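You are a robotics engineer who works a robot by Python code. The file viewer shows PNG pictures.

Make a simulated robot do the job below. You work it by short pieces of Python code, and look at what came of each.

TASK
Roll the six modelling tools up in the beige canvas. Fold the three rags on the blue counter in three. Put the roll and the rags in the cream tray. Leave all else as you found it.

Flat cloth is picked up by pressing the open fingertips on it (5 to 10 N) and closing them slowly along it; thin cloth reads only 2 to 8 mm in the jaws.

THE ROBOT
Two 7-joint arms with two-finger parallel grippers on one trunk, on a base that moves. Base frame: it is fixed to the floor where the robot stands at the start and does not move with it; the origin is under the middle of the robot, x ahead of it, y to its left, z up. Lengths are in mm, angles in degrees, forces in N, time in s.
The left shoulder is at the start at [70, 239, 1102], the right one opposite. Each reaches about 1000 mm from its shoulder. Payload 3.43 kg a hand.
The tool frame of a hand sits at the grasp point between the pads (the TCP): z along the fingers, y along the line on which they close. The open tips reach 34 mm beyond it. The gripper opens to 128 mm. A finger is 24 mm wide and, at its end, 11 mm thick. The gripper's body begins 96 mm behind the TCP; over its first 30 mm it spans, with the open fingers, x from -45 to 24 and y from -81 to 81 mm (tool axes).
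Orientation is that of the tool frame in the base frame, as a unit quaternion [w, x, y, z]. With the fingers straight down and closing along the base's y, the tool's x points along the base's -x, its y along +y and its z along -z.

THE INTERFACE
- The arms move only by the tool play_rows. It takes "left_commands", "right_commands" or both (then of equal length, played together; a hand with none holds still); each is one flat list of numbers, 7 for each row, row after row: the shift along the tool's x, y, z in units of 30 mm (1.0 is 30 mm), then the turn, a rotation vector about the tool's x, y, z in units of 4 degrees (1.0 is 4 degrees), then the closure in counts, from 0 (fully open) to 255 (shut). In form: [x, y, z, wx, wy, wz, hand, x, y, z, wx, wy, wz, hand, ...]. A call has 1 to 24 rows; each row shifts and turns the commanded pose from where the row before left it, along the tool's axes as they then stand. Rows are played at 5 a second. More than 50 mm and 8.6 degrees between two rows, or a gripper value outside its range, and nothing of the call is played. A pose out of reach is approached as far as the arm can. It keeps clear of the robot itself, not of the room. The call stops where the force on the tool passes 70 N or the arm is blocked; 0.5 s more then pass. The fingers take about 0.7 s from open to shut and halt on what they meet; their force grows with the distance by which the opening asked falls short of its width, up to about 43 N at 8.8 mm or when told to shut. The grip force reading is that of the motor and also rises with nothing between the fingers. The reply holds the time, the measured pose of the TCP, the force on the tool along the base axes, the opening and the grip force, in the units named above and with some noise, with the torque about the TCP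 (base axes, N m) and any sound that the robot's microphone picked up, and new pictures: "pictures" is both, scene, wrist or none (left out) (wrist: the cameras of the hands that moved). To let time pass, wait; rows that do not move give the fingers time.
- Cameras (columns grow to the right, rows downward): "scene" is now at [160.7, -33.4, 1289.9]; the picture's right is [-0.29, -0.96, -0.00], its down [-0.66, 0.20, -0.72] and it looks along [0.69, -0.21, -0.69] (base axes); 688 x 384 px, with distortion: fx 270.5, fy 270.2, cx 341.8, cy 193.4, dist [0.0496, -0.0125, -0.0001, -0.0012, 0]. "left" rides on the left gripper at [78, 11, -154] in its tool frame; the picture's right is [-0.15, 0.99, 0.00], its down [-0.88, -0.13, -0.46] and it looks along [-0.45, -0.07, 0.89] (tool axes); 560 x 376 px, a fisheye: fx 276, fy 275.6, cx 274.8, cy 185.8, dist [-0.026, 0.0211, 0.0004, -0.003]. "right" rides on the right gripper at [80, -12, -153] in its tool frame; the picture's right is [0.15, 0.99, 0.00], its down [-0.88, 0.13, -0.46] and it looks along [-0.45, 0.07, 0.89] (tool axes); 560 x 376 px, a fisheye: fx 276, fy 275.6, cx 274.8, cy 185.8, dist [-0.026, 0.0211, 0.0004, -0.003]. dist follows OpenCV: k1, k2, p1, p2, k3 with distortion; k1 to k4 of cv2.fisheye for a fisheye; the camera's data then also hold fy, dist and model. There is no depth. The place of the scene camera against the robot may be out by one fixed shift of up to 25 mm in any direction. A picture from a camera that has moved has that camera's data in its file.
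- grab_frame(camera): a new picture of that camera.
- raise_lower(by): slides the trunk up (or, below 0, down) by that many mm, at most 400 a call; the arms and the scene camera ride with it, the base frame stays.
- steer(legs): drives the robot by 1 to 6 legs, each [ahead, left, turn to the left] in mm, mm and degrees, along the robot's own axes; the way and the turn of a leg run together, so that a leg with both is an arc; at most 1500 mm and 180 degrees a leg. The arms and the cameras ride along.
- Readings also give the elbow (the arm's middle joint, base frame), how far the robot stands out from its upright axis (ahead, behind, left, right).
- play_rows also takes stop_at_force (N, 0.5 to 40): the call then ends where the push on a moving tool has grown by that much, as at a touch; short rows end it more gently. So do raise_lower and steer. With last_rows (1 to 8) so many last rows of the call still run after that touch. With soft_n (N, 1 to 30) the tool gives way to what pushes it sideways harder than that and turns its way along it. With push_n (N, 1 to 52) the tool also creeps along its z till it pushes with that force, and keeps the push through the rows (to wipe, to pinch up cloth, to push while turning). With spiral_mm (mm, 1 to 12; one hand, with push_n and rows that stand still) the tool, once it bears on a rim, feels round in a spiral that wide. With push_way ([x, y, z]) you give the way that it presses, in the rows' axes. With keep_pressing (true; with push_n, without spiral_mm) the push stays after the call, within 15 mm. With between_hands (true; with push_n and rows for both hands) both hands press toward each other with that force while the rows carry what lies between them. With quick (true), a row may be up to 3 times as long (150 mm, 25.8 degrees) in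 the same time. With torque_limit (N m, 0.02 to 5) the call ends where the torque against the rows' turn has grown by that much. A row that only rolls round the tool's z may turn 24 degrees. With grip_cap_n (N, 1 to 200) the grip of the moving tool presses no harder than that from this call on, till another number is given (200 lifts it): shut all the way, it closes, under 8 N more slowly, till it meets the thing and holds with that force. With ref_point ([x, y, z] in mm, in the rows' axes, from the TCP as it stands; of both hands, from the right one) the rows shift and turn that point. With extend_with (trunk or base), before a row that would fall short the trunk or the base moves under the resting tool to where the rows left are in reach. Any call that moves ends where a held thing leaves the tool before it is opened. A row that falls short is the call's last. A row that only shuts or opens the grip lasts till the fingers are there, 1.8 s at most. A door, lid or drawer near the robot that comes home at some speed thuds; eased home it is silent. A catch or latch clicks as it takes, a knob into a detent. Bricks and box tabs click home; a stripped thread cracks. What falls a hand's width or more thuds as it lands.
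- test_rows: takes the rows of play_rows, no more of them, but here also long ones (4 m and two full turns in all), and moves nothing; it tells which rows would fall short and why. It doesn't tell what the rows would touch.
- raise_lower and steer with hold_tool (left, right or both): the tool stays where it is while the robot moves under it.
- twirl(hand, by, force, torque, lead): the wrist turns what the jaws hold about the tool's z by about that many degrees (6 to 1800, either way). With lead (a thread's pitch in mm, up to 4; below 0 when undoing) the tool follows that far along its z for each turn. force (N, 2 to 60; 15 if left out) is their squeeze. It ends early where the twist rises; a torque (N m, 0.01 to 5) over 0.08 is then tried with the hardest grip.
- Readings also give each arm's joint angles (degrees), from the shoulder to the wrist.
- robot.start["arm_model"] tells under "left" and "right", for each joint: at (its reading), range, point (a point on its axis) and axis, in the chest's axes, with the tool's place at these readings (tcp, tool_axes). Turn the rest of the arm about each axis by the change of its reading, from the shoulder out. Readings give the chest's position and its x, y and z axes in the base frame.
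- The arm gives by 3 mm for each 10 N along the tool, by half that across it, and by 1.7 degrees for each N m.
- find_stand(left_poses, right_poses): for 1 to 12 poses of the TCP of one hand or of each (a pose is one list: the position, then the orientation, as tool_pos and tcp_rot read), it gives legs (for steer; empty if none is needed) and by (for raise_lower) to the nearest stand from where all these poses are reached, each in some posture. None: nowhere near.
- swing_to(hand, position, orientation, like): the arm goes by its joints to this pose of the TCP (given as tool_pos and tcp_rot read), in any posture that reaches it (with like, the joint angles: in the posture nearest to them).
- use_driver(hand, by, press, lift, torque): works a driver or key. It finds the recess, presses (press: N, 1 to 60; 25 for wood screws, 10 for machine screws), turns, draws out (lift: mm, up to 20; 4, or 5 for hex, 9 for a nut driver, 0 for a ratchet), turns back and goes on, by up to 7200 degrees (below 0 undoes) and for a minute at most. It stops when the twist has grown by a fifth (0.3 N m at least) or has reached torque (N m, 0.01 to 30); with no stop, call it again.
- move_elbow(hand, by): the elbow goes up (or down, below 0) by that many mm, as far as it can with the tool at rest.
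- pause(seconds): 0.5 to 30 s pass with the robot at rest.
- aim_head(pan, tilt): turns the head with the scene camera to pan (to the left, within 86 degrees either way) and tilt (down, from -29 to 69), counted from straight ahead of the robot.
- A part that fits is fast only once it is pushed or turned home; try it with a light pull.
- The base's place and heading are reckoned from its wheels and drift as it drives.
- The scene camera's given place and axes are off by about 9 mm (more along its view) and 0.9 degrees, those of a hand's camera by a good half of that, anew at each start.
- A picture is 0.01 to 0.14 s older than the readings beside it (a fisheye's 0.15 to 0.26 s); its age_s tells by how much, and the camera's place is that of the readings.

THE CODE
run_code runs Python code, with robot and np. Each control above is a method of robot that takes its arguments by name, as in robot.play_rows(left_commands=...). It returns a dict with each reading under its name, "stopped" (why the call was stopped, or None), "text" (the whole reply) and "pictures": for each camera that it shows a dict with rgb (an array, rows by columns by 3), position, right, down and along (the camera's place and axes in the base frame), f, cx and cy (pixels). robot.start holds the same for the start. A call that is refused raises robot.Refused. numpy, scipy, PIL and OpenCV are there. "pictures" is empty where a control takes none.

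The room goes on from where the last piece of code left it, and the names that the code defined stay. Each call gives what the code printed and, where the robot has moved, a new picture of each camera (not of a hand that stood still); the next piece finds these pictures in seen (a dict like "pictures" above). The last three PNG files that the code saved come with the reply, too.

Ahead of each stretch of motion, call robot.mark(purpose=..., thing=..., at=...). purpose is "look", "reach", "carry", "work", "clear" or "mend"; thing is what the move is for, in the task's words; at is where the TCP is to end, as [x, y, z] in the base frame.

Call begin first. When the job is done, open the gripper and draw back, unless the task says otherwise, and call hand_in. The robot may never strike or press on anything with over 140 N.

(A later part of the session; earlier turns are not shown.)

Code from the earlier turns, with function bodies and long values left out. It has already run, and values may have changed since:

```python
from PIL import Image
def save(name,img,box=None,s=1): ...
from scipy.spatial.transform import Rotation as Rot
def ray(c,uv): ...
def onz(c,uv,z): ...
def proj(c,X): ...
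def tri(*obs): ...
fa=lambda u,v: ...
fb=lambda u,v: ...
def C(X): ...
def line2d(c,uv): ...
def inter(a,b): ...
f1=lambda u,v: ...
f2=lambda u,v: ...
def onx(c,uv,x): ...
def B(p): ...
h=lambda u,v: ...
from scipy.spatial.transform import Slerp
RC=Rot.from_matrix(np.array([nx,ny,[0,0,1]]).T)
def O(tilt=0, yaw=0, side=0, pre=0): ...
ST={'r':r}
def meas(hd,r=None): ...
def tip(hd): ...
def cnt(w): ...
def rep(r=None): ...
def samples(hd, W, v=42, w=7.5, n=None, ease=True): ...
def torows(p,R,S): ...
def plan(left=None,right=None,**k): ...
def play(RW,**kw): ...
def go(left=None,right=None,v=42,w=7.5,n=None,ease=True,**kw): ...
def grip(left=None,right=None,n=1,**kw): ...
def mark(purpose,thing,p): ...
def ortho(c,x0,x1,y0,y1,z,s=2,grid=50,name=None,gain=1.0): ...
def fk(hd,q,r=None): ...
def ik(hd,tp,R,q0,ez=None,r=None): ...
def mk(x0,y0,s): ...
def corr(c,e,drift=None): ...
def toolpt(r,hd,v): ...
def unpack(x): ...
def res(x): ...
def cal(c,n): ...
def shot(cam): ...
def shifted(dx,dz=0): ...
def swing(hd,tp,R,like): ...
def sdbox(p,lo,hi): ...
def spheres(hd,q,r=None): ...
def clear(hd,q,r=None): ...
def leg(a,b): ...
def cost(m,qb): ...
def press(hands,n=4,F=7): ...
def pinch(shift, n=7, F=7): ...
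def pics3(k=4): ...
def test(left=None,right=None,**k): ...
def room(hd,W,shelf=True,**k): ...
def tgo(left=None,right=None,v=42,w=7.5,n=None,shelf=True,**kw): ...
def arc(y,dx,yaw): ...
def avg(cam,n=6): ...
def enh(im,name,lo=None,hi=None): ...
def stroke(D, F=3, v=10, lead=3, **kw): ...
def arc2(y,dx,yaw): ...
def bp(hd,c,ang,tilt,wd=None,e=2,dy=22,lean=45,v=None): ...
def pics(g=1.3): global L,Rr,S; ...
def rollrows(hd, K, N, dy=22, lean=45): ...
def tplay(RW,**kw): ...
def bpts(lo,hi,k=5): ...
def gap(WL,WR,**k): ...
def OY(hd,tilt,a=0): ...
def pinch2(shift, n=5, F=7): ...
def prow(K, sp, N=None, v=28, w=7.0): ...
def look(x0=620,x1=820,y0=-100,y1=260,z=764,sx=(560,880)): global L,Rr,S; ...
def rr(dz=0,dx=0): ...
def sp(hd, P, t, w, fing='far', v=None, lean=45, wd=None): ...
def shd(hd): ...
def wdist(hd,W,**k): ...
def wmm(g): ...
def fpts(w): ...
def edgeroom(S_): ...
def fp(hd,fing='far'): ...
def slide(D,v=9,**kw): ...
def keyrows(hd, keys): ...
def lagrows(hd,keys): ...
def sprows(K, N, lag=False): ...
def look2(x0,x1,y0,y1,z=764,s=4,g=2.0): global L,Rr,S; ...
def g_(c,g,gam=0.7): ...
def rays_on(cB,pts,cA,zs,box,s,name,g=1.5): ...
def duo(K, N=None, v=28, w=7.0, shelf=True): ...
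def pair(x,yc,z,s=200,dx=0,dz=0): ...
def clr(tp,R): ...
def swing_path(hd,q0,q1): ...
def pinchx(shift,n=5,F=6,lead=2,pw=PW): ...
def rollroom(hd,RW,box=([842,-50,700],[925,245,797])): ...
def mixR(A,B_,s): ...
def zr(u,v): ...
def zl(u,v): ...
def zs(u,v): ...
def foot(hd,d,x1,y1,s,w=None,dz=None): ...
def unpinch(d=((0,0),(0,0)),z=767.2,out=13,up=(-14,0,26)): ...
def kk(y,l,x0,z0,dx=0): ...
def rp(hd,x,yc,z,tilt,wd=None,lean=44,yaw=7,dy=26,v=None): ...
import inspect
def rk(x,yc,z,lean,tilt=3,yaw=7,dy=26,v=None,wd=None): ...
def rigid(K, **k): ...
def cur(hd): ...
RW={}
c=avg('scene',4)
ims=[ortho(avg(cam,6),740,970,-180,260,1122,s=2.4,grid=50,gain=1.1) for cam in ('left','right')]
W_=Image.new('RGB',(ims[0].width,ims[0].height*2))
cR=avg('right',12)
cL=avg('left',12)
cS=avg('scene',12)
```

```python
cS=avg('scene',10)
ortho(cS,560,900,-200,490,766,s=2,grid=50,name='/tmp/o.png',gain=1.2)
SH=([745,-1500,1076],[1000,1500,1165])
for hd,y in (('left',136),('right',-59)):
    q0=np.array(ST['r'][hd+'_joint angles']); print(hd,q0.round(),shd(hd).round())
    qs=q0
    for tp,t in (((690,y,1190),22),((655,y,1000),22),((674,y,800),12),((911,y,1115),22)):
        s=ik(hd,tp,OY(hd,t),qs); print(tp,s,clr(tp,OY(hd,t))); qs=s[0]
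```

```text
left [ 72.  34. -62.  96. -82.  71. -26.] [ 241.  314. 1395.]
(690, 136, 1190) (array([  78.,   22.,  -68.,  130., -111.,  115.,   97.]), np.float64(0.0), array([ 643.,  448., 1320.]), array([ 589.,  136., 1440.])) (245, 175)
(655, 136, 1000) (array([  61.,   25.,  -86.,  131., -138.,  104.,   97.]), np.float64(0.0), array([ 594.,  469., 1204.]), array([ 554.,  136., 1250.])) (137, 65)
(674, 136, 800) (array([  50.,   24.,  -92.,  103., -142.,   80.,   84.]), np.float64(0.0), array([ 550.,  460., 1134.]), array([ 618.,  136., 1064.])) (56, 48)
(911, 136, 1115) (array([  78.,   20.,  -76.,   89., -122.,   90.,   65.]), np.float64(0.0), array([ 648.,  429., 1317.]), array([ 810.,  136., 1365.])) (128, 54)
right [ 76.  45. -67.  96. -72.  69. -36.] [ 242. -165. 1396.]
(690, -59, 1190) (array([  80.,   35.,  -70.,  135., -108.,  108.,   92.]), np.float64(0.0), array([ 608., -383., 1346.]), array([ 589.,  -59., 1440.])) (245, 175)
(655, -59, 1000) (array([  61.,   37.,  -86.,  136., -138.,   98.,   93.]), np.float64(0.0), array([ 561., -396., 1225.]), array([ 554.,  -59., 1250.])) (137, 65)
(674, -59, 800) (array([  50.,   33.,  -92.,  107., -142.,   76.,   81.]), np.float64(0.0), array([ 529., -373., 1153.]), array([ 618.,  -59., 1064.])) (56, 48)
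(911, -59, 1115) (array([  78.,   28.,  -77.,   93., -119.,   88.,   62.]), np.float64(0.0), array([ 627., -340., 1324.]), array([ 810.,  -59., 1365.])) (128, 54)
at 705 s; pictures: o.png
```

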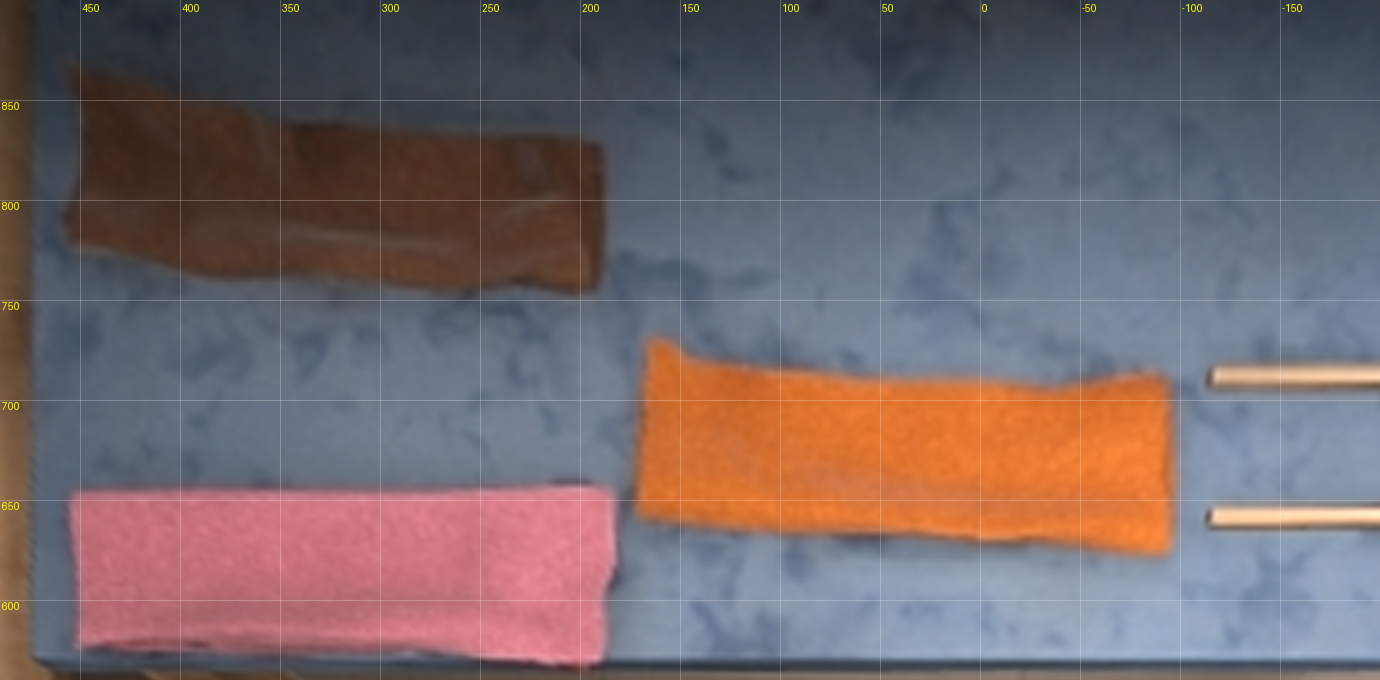

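```python
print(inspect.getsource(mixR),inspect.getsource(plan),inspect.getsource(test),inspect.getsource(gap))
WP={}
for hd,y,x,a in (('left',136,682,-3),('right',-61,672,-3)):
    t0,R=cur(hd); R1=OY(hd,28); sl=Slerp([0,1],Rot.concatenate([R,R1]))
    WP[hd]=[((765,t0[1]+(y-t0[1])*.6,1208),sl(.33),55),((700,y,1185),sl(.66),45),((676,y,1090),sl(.95),36),((678,y,940),OY(hd,21),32),((x-3,y,815),OY(hd,13,a),32)]
    print(hd,room(hd,WP[hd],v=42,w=7.5))
print(test(WP['left'],WP['right'],v=42,w=7.5))
```

```text
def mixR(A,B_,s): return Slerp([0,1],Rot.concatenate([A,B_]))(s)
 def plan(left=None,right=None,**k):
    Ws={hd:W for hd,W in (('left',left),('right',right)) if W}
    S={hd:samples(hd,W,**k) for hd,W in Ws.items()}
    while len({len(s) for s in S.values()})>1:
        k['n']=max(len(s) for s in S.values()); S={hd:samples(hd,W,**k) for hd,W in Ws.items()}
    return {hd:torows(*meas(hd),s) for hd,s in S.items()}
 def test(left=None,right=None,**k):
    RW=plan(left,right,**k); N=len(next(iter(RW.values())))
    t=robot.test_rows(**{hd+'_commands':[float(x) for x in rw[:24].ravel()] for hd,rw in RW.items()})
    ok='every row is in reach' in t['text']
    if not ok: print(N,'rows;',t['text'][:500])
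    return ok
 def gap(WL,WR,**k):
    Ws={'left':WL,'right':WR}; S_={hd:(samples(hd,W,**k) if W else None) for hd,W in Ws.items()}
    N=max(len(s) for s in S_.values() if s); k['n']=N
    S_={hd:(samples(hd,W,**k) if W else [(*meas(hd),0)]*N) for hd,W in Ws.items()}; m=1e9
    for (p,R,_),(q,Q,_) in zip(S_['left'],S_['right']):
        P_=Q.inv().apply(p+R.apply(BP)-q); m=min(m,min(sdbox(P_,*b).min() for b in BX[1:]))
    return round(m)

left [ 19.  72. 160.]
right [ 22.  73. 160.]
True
at 705 s; pictures: scene
```

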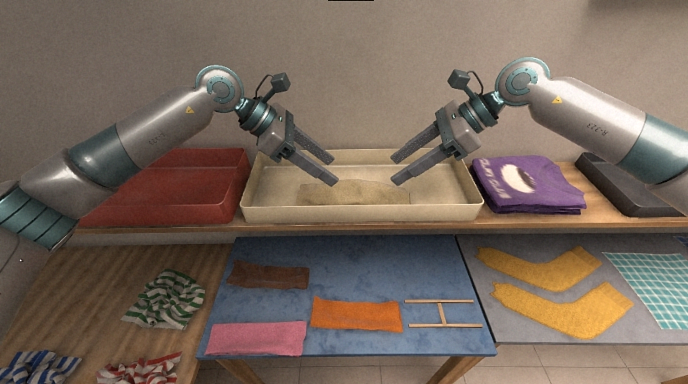

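```python
print('gap',gap(WP['left'],WP['right'],v=42,w=7.5))
mark('reach','the orange rag',[674,37,815])
r=tgo(WP['left'],WP['right'],v=42,w=7.5); rep()
def look2(x0,x1,y0,y1,z,s=3,gain=1.2,name='/tmp/o.png',cams=('left','right'),grid=25):
    ims=[ortho(avg(cam,6),x0,x1,y0,y1,z,s=s,grid=grid,gain=gain) for cam in cams]
    W_=Image.new('RGB',(ims[0].width,ims[0].height*len(ims)))
    for i,im in enumerate(ims): W_.paste(im,(0,i*im.height))
    W_.save(name)
look2(610,760,-130,200,766,s=3.5)
```

```text
gap 35
t 709.9 stopped: None
  left tip [679.9 135.3 814.1] z [ 0.22 -0.01 -0.97] y [-0.05 -1.    0.  ] F [-1.4  1.3  0. ] open 31.6 gf 0.0 elb [ 578.  460. 1175.] q [58, 24, -101, 105, -139, 76, 89]
  right tip [667.6 -59.4 815. ] z [ 0.22 -0.01 -0.97] y [-0.06 -1.   -0.  ] F [0.1 0.8 1.5] open 32.8 gf 0.0 elb [ 540. -376. 1170.] q [54, 34, -96, 111, -142, 77, 89]
  >> ["left joints allow a turn about the tool's z of: [290.0, -120.0]", "right joints allow a turn about the tool's z of: [120.0, -300.0]"]
at 710 s; pictures: scene, right, left, o.png
```

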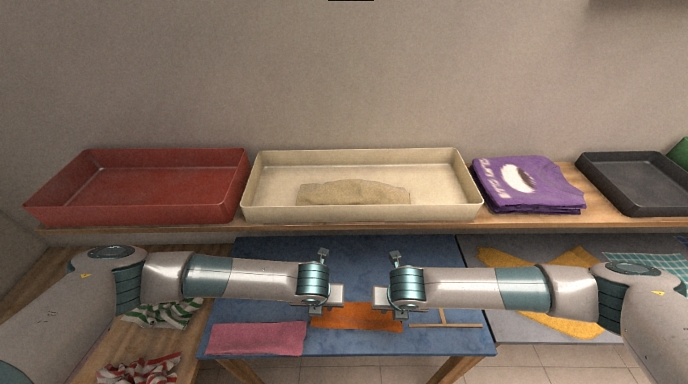

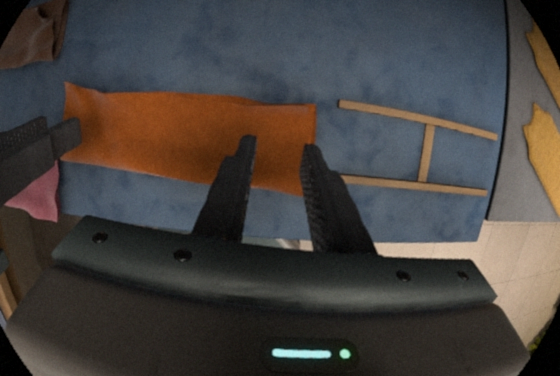

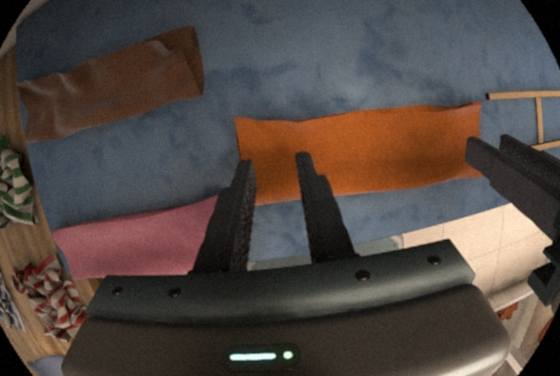

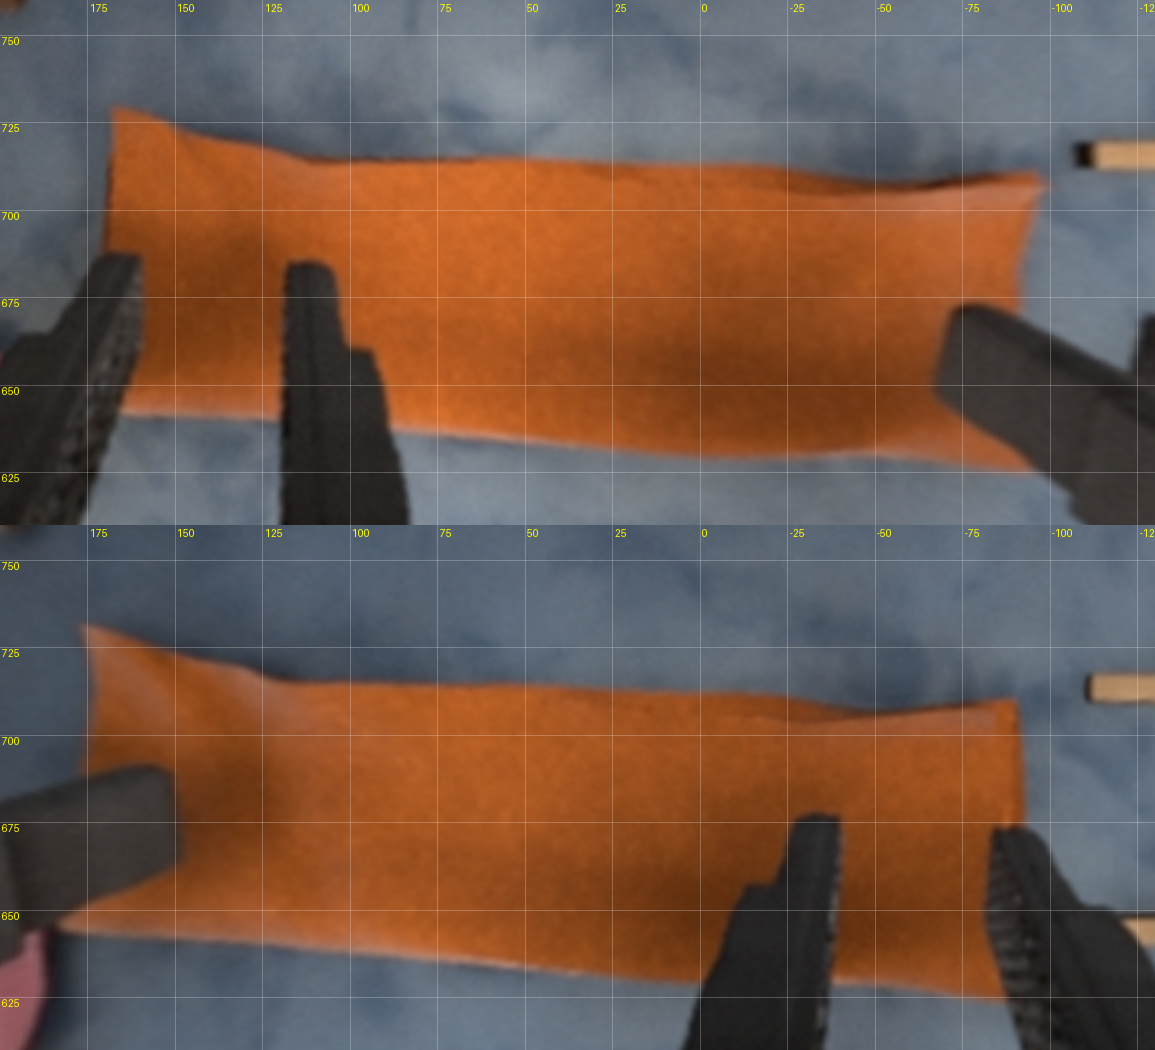

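```python
mark('reach','the orange rag',[678,41,767])
RW=duo([((683,138,785),(671,-56,785),(OY('left',12,-3),OY('right',12,-3)),18,32),((683.5,138,768.5),(671.5,-56,768.5),(OY('left',12,-3),OY('right',12,-3)),9,32)])
r=tplay(RW); r=press(('left','right'),n=4,F=7); rep()
look2(610,760,-130,200,766,s=3.5)
```

```text
left shelf 41 edge (np.float64(5.2), 125) wrist dist 532
right shelf 45 edge (np.float64(5.2), 125) wrist dist 505
5 rows; gap 32 spacing 194 195
t 712.6 stopped: None
  left tip [684.4 137.3 765.8] z [ 0.21 -0.01 -0.98] y [-0.05 -1.   -0.  ] F [-3.   2.4  6.5] open 32.0 gf 0.1 elb [ 567.  450. 1153.] q [54, 23, -101, 98, -141, 71, 85]
  right tip [671.9 -56.  765.8] z [ 0.21 -0.01 -0.98] y [-0.05 -1.   -0.  ] F [-0.8  1.2  3.3] open 32.8 gf 0.0 elb [ 532. -360. 1148.] q [50, 31, -96, 103, -143, 72, 86]
  >> ["left joints allow a turn about the tool's z of: [290.0, -120.0]", "right joints allow a turn about the tool's z of: [120.0, -290.0]"]
at 713 s; pictures: scene, right, left, o.png
```

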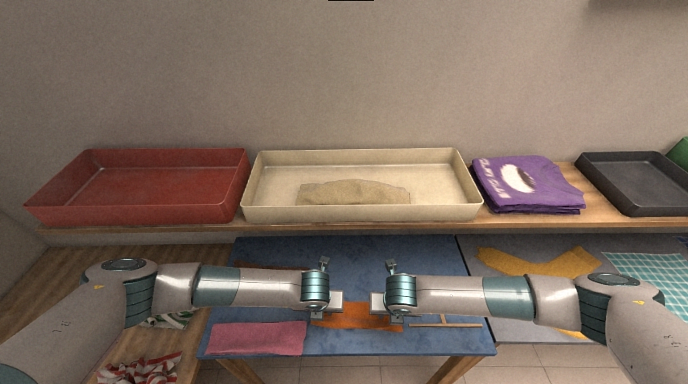

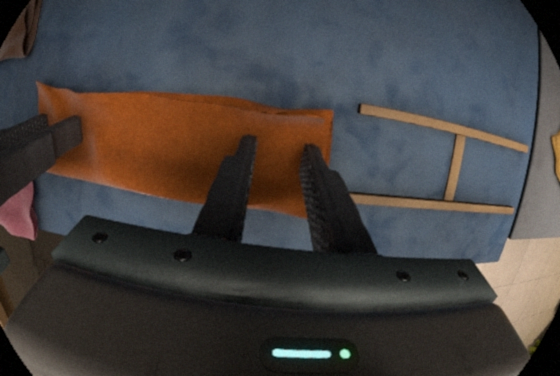

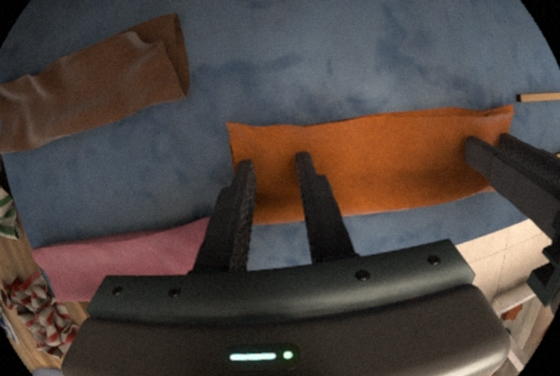

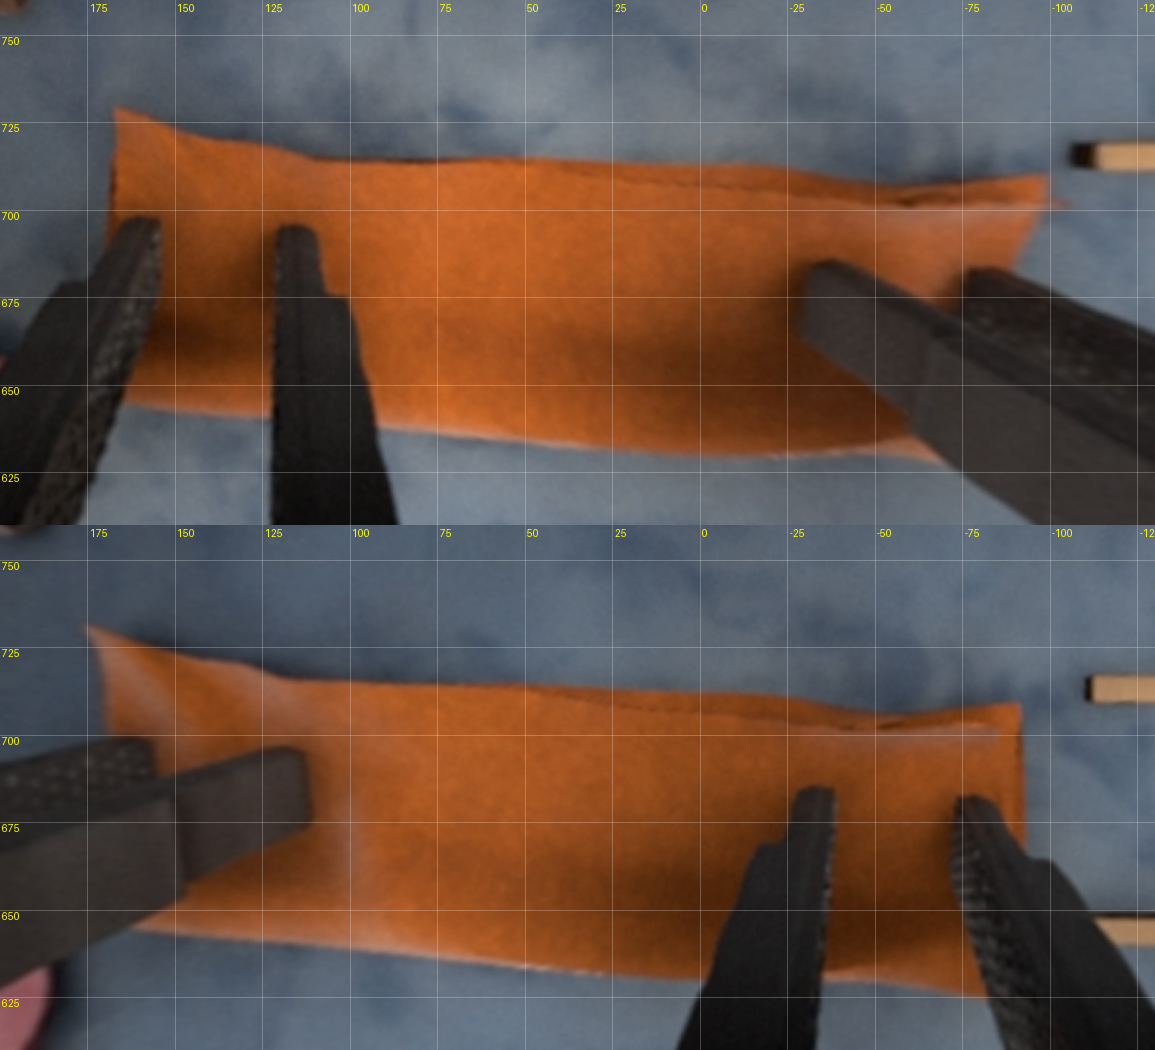

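```python
mark('reach','the orange rag',[678,41,765])
r=pinchx({'left':(-0.5,-10,0),'right':(0.5,10,0)},n=6,F=7,lead=3,pw=[0,0,1]); rep()
look2(610,760,-130,200,768,s=3.5)
```

```text
t 715.2 stopped: None
  left tip [684.9 128.5 765.6] z [ 0.21 -0.01 -0.98] y [-0.05 -1.   -0.  ] F [-0.9  4.   5.3] open 2.3 gf 29.6 elb [ 569.  442. 1151.] q [54, 22, -101, 97, -141, 72, 86]
  right tip [673.3 -46.6 765. ] z [ 0.2  -0.02 -0.98] y [-0.05 -1.    0.01] F [-0.9 -1.1  7.1] open 2.0 gf 10.4 elb [ 536. -351. 1145.] q [50, 30, -96, 102, -143, 73, 86]
  >> ["left joints allow a turn about the tool's z of: [290.0, -120.0]", "right joints allow a turn about the tool's z of: [120.0, -290.0]"]
at 715 s; pictures: scene, right, left, o.png
```

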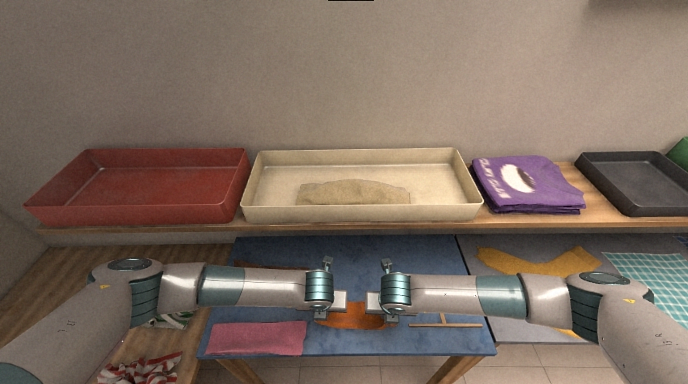

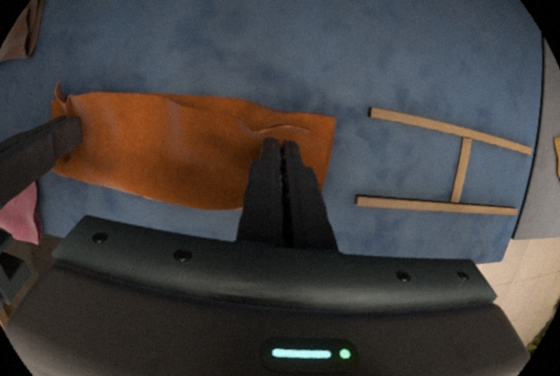

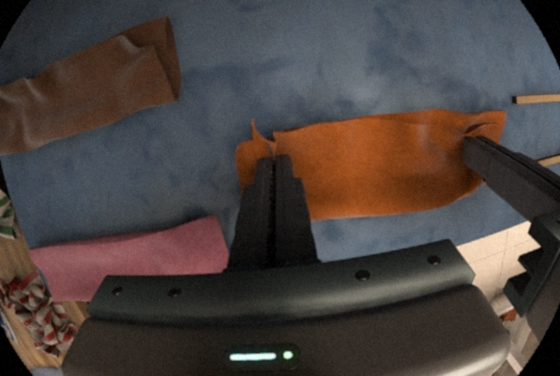

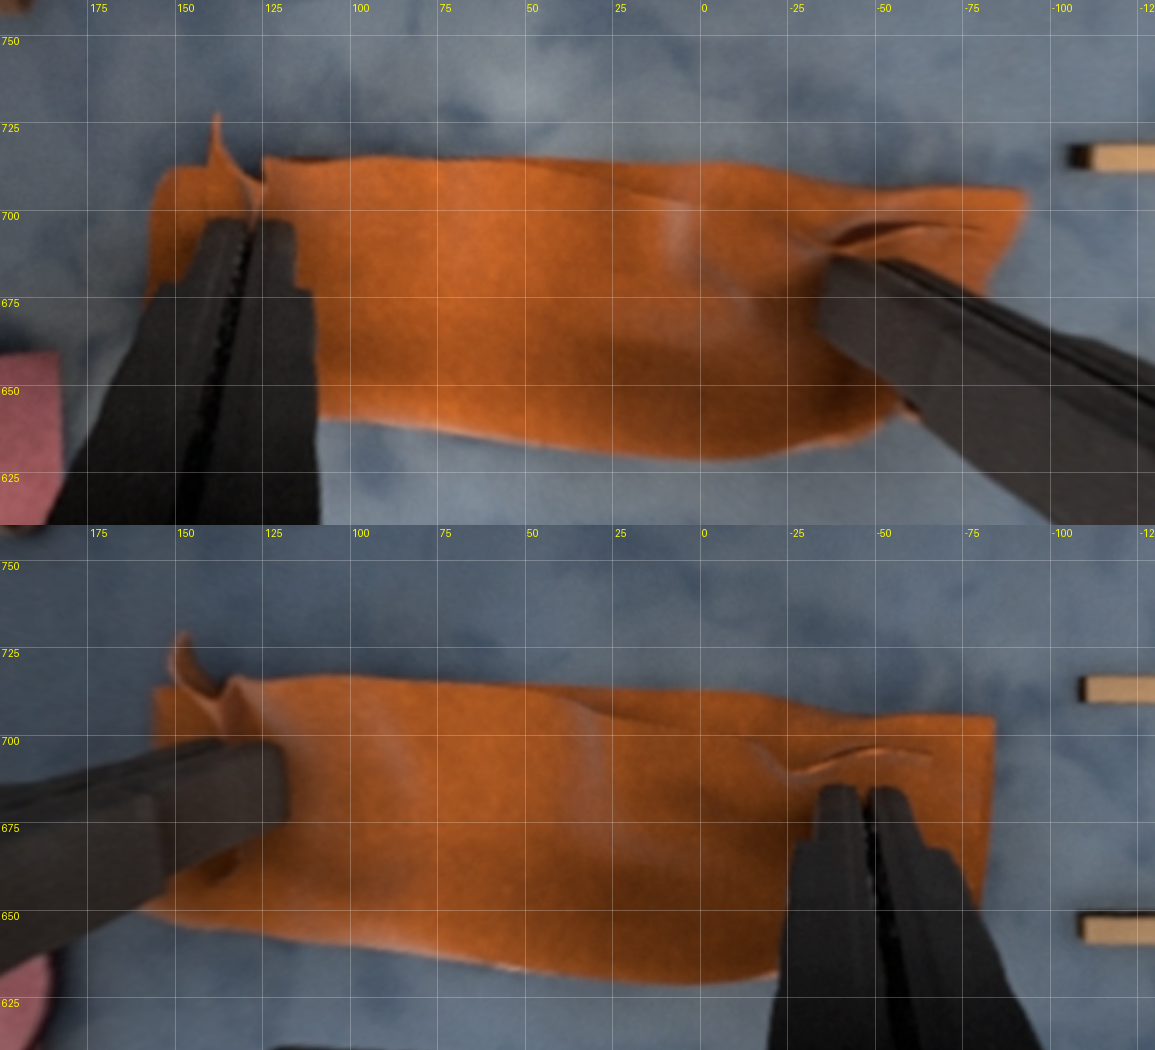

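```python
print([k for k in ST['r'] if 'torq' in k])
def tq(r=None):
    r=r or ST['r']
    for hd in ('left','right'):
        k=[k for k in r if k.startswith(hd) and 'torq' in k][0]
        print(' ',hd,'F',C(r[hd+'_force']),'T',(RC.inv().apply(np.array(r[k],float))).round(3))
tq()
def EO(hd,t,lean,a=0):
    s=1 if hd=='left' else -1
    return Rot.from_euler('z',a,degrees=True)*Rot.from_euler('x',-s*lean,degrees=True)*OY(hd,t)
def ek(hd,x,yi,zi,w,t,lean,a=0):
    # x,yi,zi: lowest point of the inner finger's gripping face (x at the finger's middle)
    s=1 if hd=='left' else -1; R=EO(hd,t,lean,a); u=R.apply([0,1,0]); u=u*np.sign(u[1])*s
    return (np.array([x,yi,zi+12*np.sin(np.radians(abs(t)))])+u*w/2,R,w)
RW={}
for hd,x,y0,y1 in (('left',684.5,127.4,120),('right',673,-45.6,-39.5)):
    t0,R=cur(hd); z0=t0[2]-2.5+0.9
    ws=[9,16,24,32,40,48,55,59]; us=[.25,.5,.75,1,1,1,1,1]; ts=[12,12,11,10,8,6,4,2]; ls=[0,0,0,0,.5,1.2,2,2.5]
    keys=[ek(hd,x,y0+(y1-y0)*u,z0,w,t,l,-3) for w,u,t,l in zip(ws,us,ts,ls)]
    print(keys[-1][0],clr(keys[-1][0],keys[-1][1]))
    RW[hd]=lagrows(hd,keys)
mark('mend','the orange rag',[678,41,764])
r=tplay(RW); rep(); tq()
look2(610,760,-130,200,766,s=3.5)
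```

```text
['left_ft_torque', 'right_ft_torque']
  left F [-0.9  4.   5.3] T [-0.239 -0.222 -0.06 ]
  right F [-0.9 -1.1  7.1] T [-0.235 -0.014 -0.01 ]
[686.04244125 149.43153229 763.11365468] (8, 94)
left edge room (np.float64(-0.0), 123)
[671.45755875 -68.93153229 762.53659399] (22, 95)
right edge room (np.float64(-0.6), 123)
t 717.4 stopped: None
  left tip [685.5 147.5 762.6] z [ 0.04 -0.05 -1.  ] y [-0.05 -1.    0.05] F [ 0.3 -0.6  4.3] open 58.5 gf 0.0 elb [ 571.  457. 1163.] q [56, 24, -98, 92, -125, 67, 74]
  right tip [672.  -66.4 764.5] z [ 0.04  0.05 -1.  ] y [-0.06 -1.   -0.05] F [-1.2  4.2 10.3] open 58.9 gf 0.1 elb [ 536. -369. 1160.] q [52, 33, -94, 98, -128, 68, 76]
  >> ["left joints allow a turn about the tool's z of: [270.0, -140.0]", "right joints allow a turn about the tool's z of: [140.0, -270.0]"]
  left F [ 0.3 -0.6  4.3] T [-0.061 -0.152 -0.01 ]
  right F [-1.2  4.2 10.3] T [-0.387  0.048 -0.05 ]
at 717 s; pictures: scene, right, left, o.png
```

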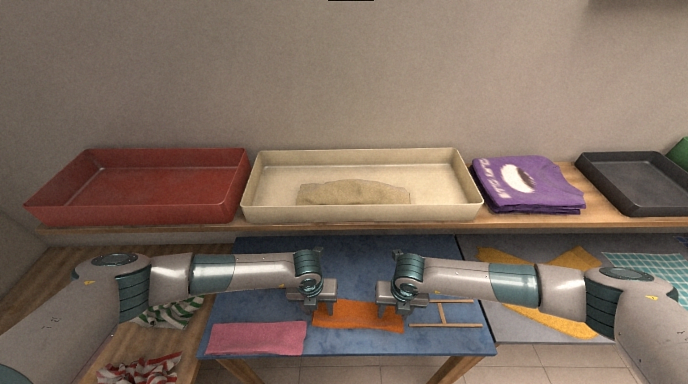

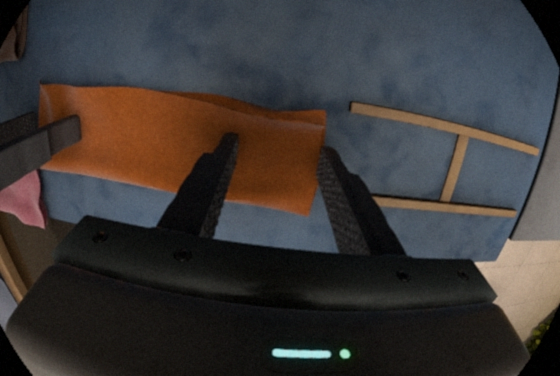

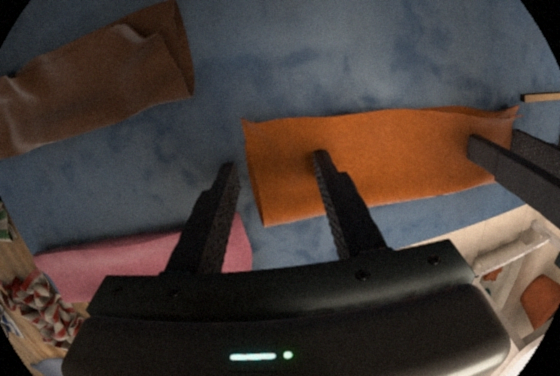

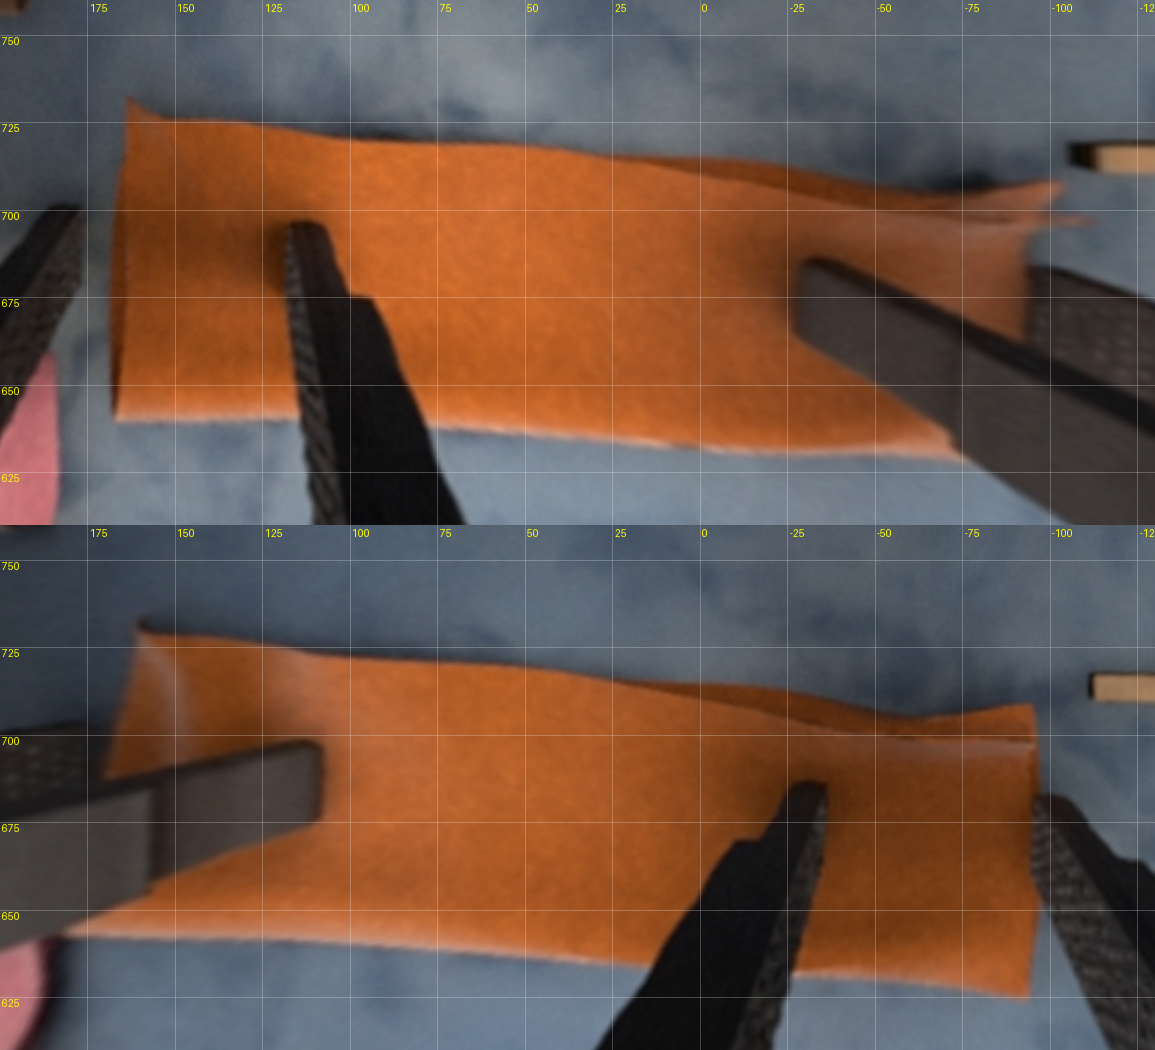

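```python
t0,R=cur('right')
keys=[(t0+[0,-1,4],R,59),(t0+[0,-5,4],R,59),(t0+[0,-5,1],R,59),(t0+[0,-5,0],R,59)]
mark('reach','the orange rag',[672,-71,762])
r=tplay({'right':keyrows('right',keys)}); r=press(('left','right'),n=3,F=6); rep()
look2(610,760,-130,200,766,s=3.5)
```

```text
right edge room (np.float64(1.0), 127)
t 719.4 stopped: None
  left tip [685.2 147.9 762.4] z [ 0.03 -0.05 -1.  ] y [-0.05 -1.    0.05] F [-0.4 -1.8  6.4] open 58.5 gf 0.1 elb [ 571.  457. 1163.] q [56, 24, -98, 92, -125, 67, 74]
  right tip [671.6 -72.4 764.7] z [ 0.04  0.05 -1.  ] y [-0.06 -1.   -0.05] F [-0.2  3.8  6.4] open 58.9 gf 0.1 elb [ 534. -374. 1161.] q [52, 33, -94, 98, -128, 68, 76]
  >> ["left joints allow a turn about the tool's z of: [270.0, -140.0]", "right joints allow a turn about the tool's z of: [140.0, -270.0]"]
at 719 s; pictures: scene, right, o.png
```

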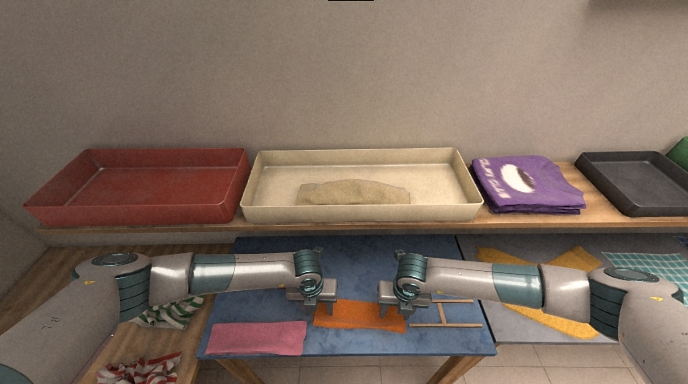

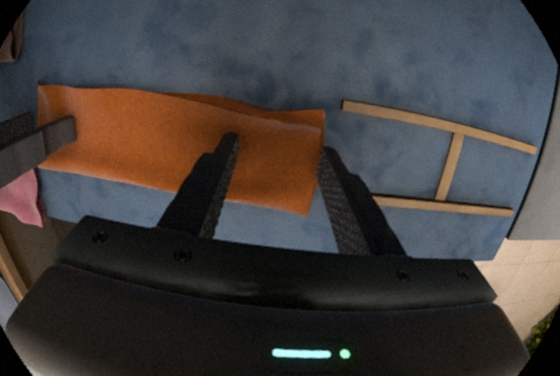

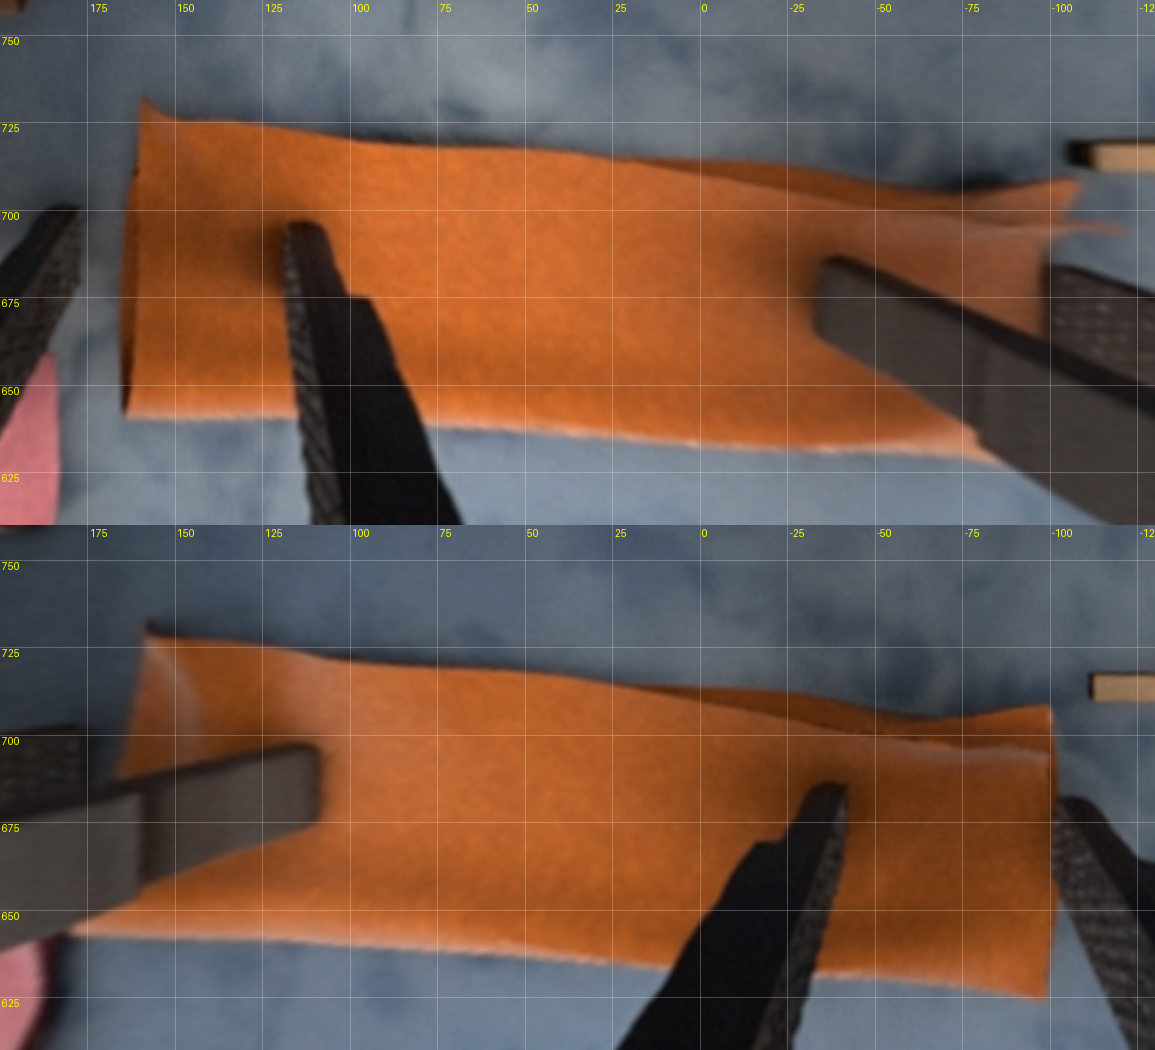

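```python
RW={}
t0,R=cur('right'); R1=Rot.from_euler('x',-0.9,degrees=True)*R
keys=[(t0+[0,0,6],R,59),(t0+[0,-0.5,12],R,59),(t0+[0,-5,13],R1,59),(t0+[0,-7,8],R1,59),(t0+[0,-7,3],R1,59),(t0+[0,-7,0],R1,59)]
RW['right']=keyrows('right',keys)
t0,R=cur('left'); R1=Rot.from_euler('x',1.0,degrees=True)*R
RW['left']=keyrows('left',[(t0+[0,0,-0.5],R1,59)]*6)
mark('mend','the orange rag',[672,-79,762])
r=tplay(RW); r=press(('left','right'),n=3,F=6); rep()
look2(610,760,-130,200,766,s=3.5)
```

```text
right edge room (np.float64(1.8), 129)
left edge room (np.float64(-0.7), 127)
t 722.4 stopped: None
  left tip [685.2 148.2 761.8] z [ 0.03 -0.03 -1.  ] y [-0.05 -1.    0.03] F [-1.2  0.4  6.3] open 58.9 gf 0.1 elb [ 573.  454. 1163.] q [56, 23, -99, 91, -125, 68, 74]
  right tip [672.  -80.5 761.9] z [ 0.04  0.04 -1.  ] y [-0.05 -1.   -0.04] F [-0.3  0.4  4.5] open 58.9 gf 0.1 elb [ 532. -377. 1161.] q [52, 34, -94, 98, -128, 68, 75]
  >> ["left joints allow a turn about the tool's z of: [260.0, -140.0]", "right joints allow a turn about the tool's z of: [140.0, -270.0]"]
at 722 s; pictures: scene, right, o.png
```

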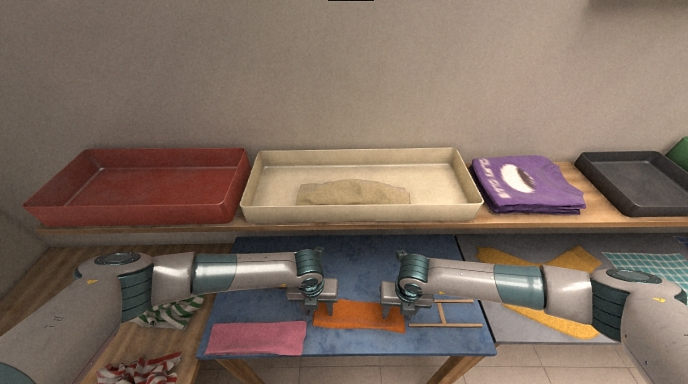

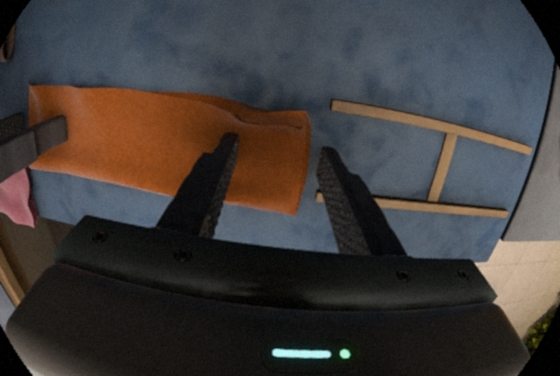

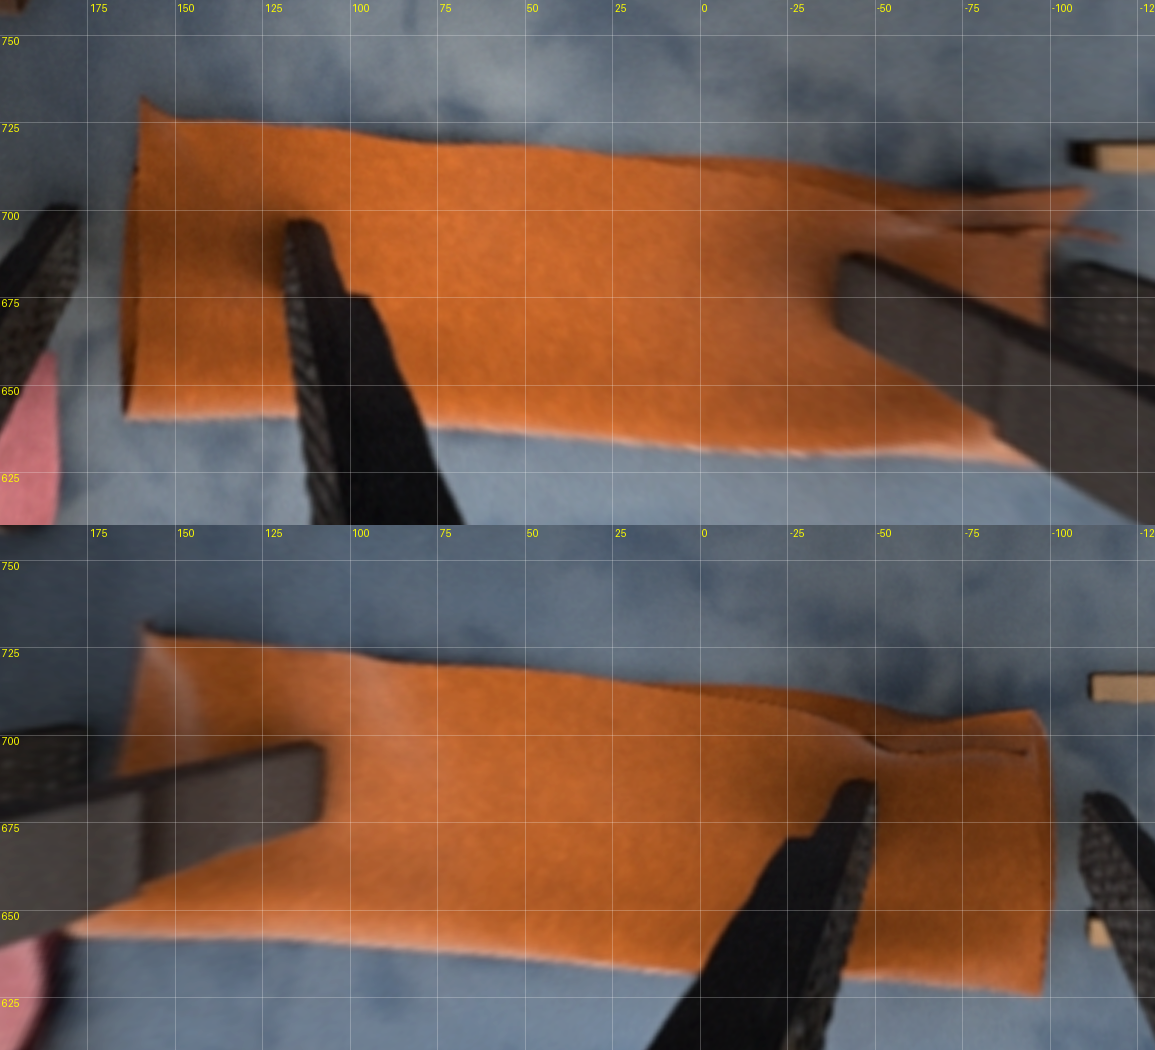

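```python
def endclose(hands=('left','right'),F=6,lean1=4.2,dx=0):
    RW={}
    for hd in hands:
        s=1 if hd=='left' else -1; t0,R=cur(hd); w0=ST['r'][hd+'_opening']
        u=R.apply([0,1,0]); u=u*np.sign(u[1])*s; pin=t0-u*w0/2; l0=np.degrees(np.arcsin(-u[2])); ax=np.cross([0,0,1],u); ax/=np.linalg.norm(ax)
        ws=list(np.linspace(w0,13,9)[1:])+[0,0]; keys=[]
        for w in ws:
            l=min(lean1,np.degrees(np.tan(np.radians(l0))*(w0+11)/(max(w,6)+11))); Q=Rot.from_rotvec(ax*np.radians(l-l0))
            keys.append((pin+Q.apply(u)*max(w,6)/2,Q*R,w))
        rw=lagrows(hd,keys); rw[-2:,6]=255; RW[hd]=rw
    return RW
RW=endclose()
mark('reach','the orange rag',[678,35,762])
r=tplay(RW,push_n=6,grip_cap_n=200); rep()
look2(610,760,-130,200,770,s=3.5)
```

```text
left edge room (np.float64(-0.9), 123)
right edge room (np.float64(-1.2), 123)
t 729.6 stopped: None
  left tip [684.4 123.6 764.1] z [ 0.02 -0.07 -1.  ] y [-0.05 -1.    0.07] F [-1.1  3.5  6.2] open 7.4 gf 16.0 elb [ 574.  442. 1158.] q [55, 22, -98, 90, -125, 67, 74]
  right tip [673.6 -54.2 762.4] z [ 0.04  0.07 -1.  ] y [-0.05 -1.   -0.07] F [-0.4 -0.3  5.8] open 6.2 gf 14.4 elb [ 536. -362. 1154.] q [51, 32, -93, 96, -128, 68, 75]
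  >> ["left joints allow a turn about the tool's z of: [270.0, -140.0]", "right joints allow a turn about the tool's z of: [140.0, -270.0]"]
at 730 s; pictures: scene, right, left, o.png
```

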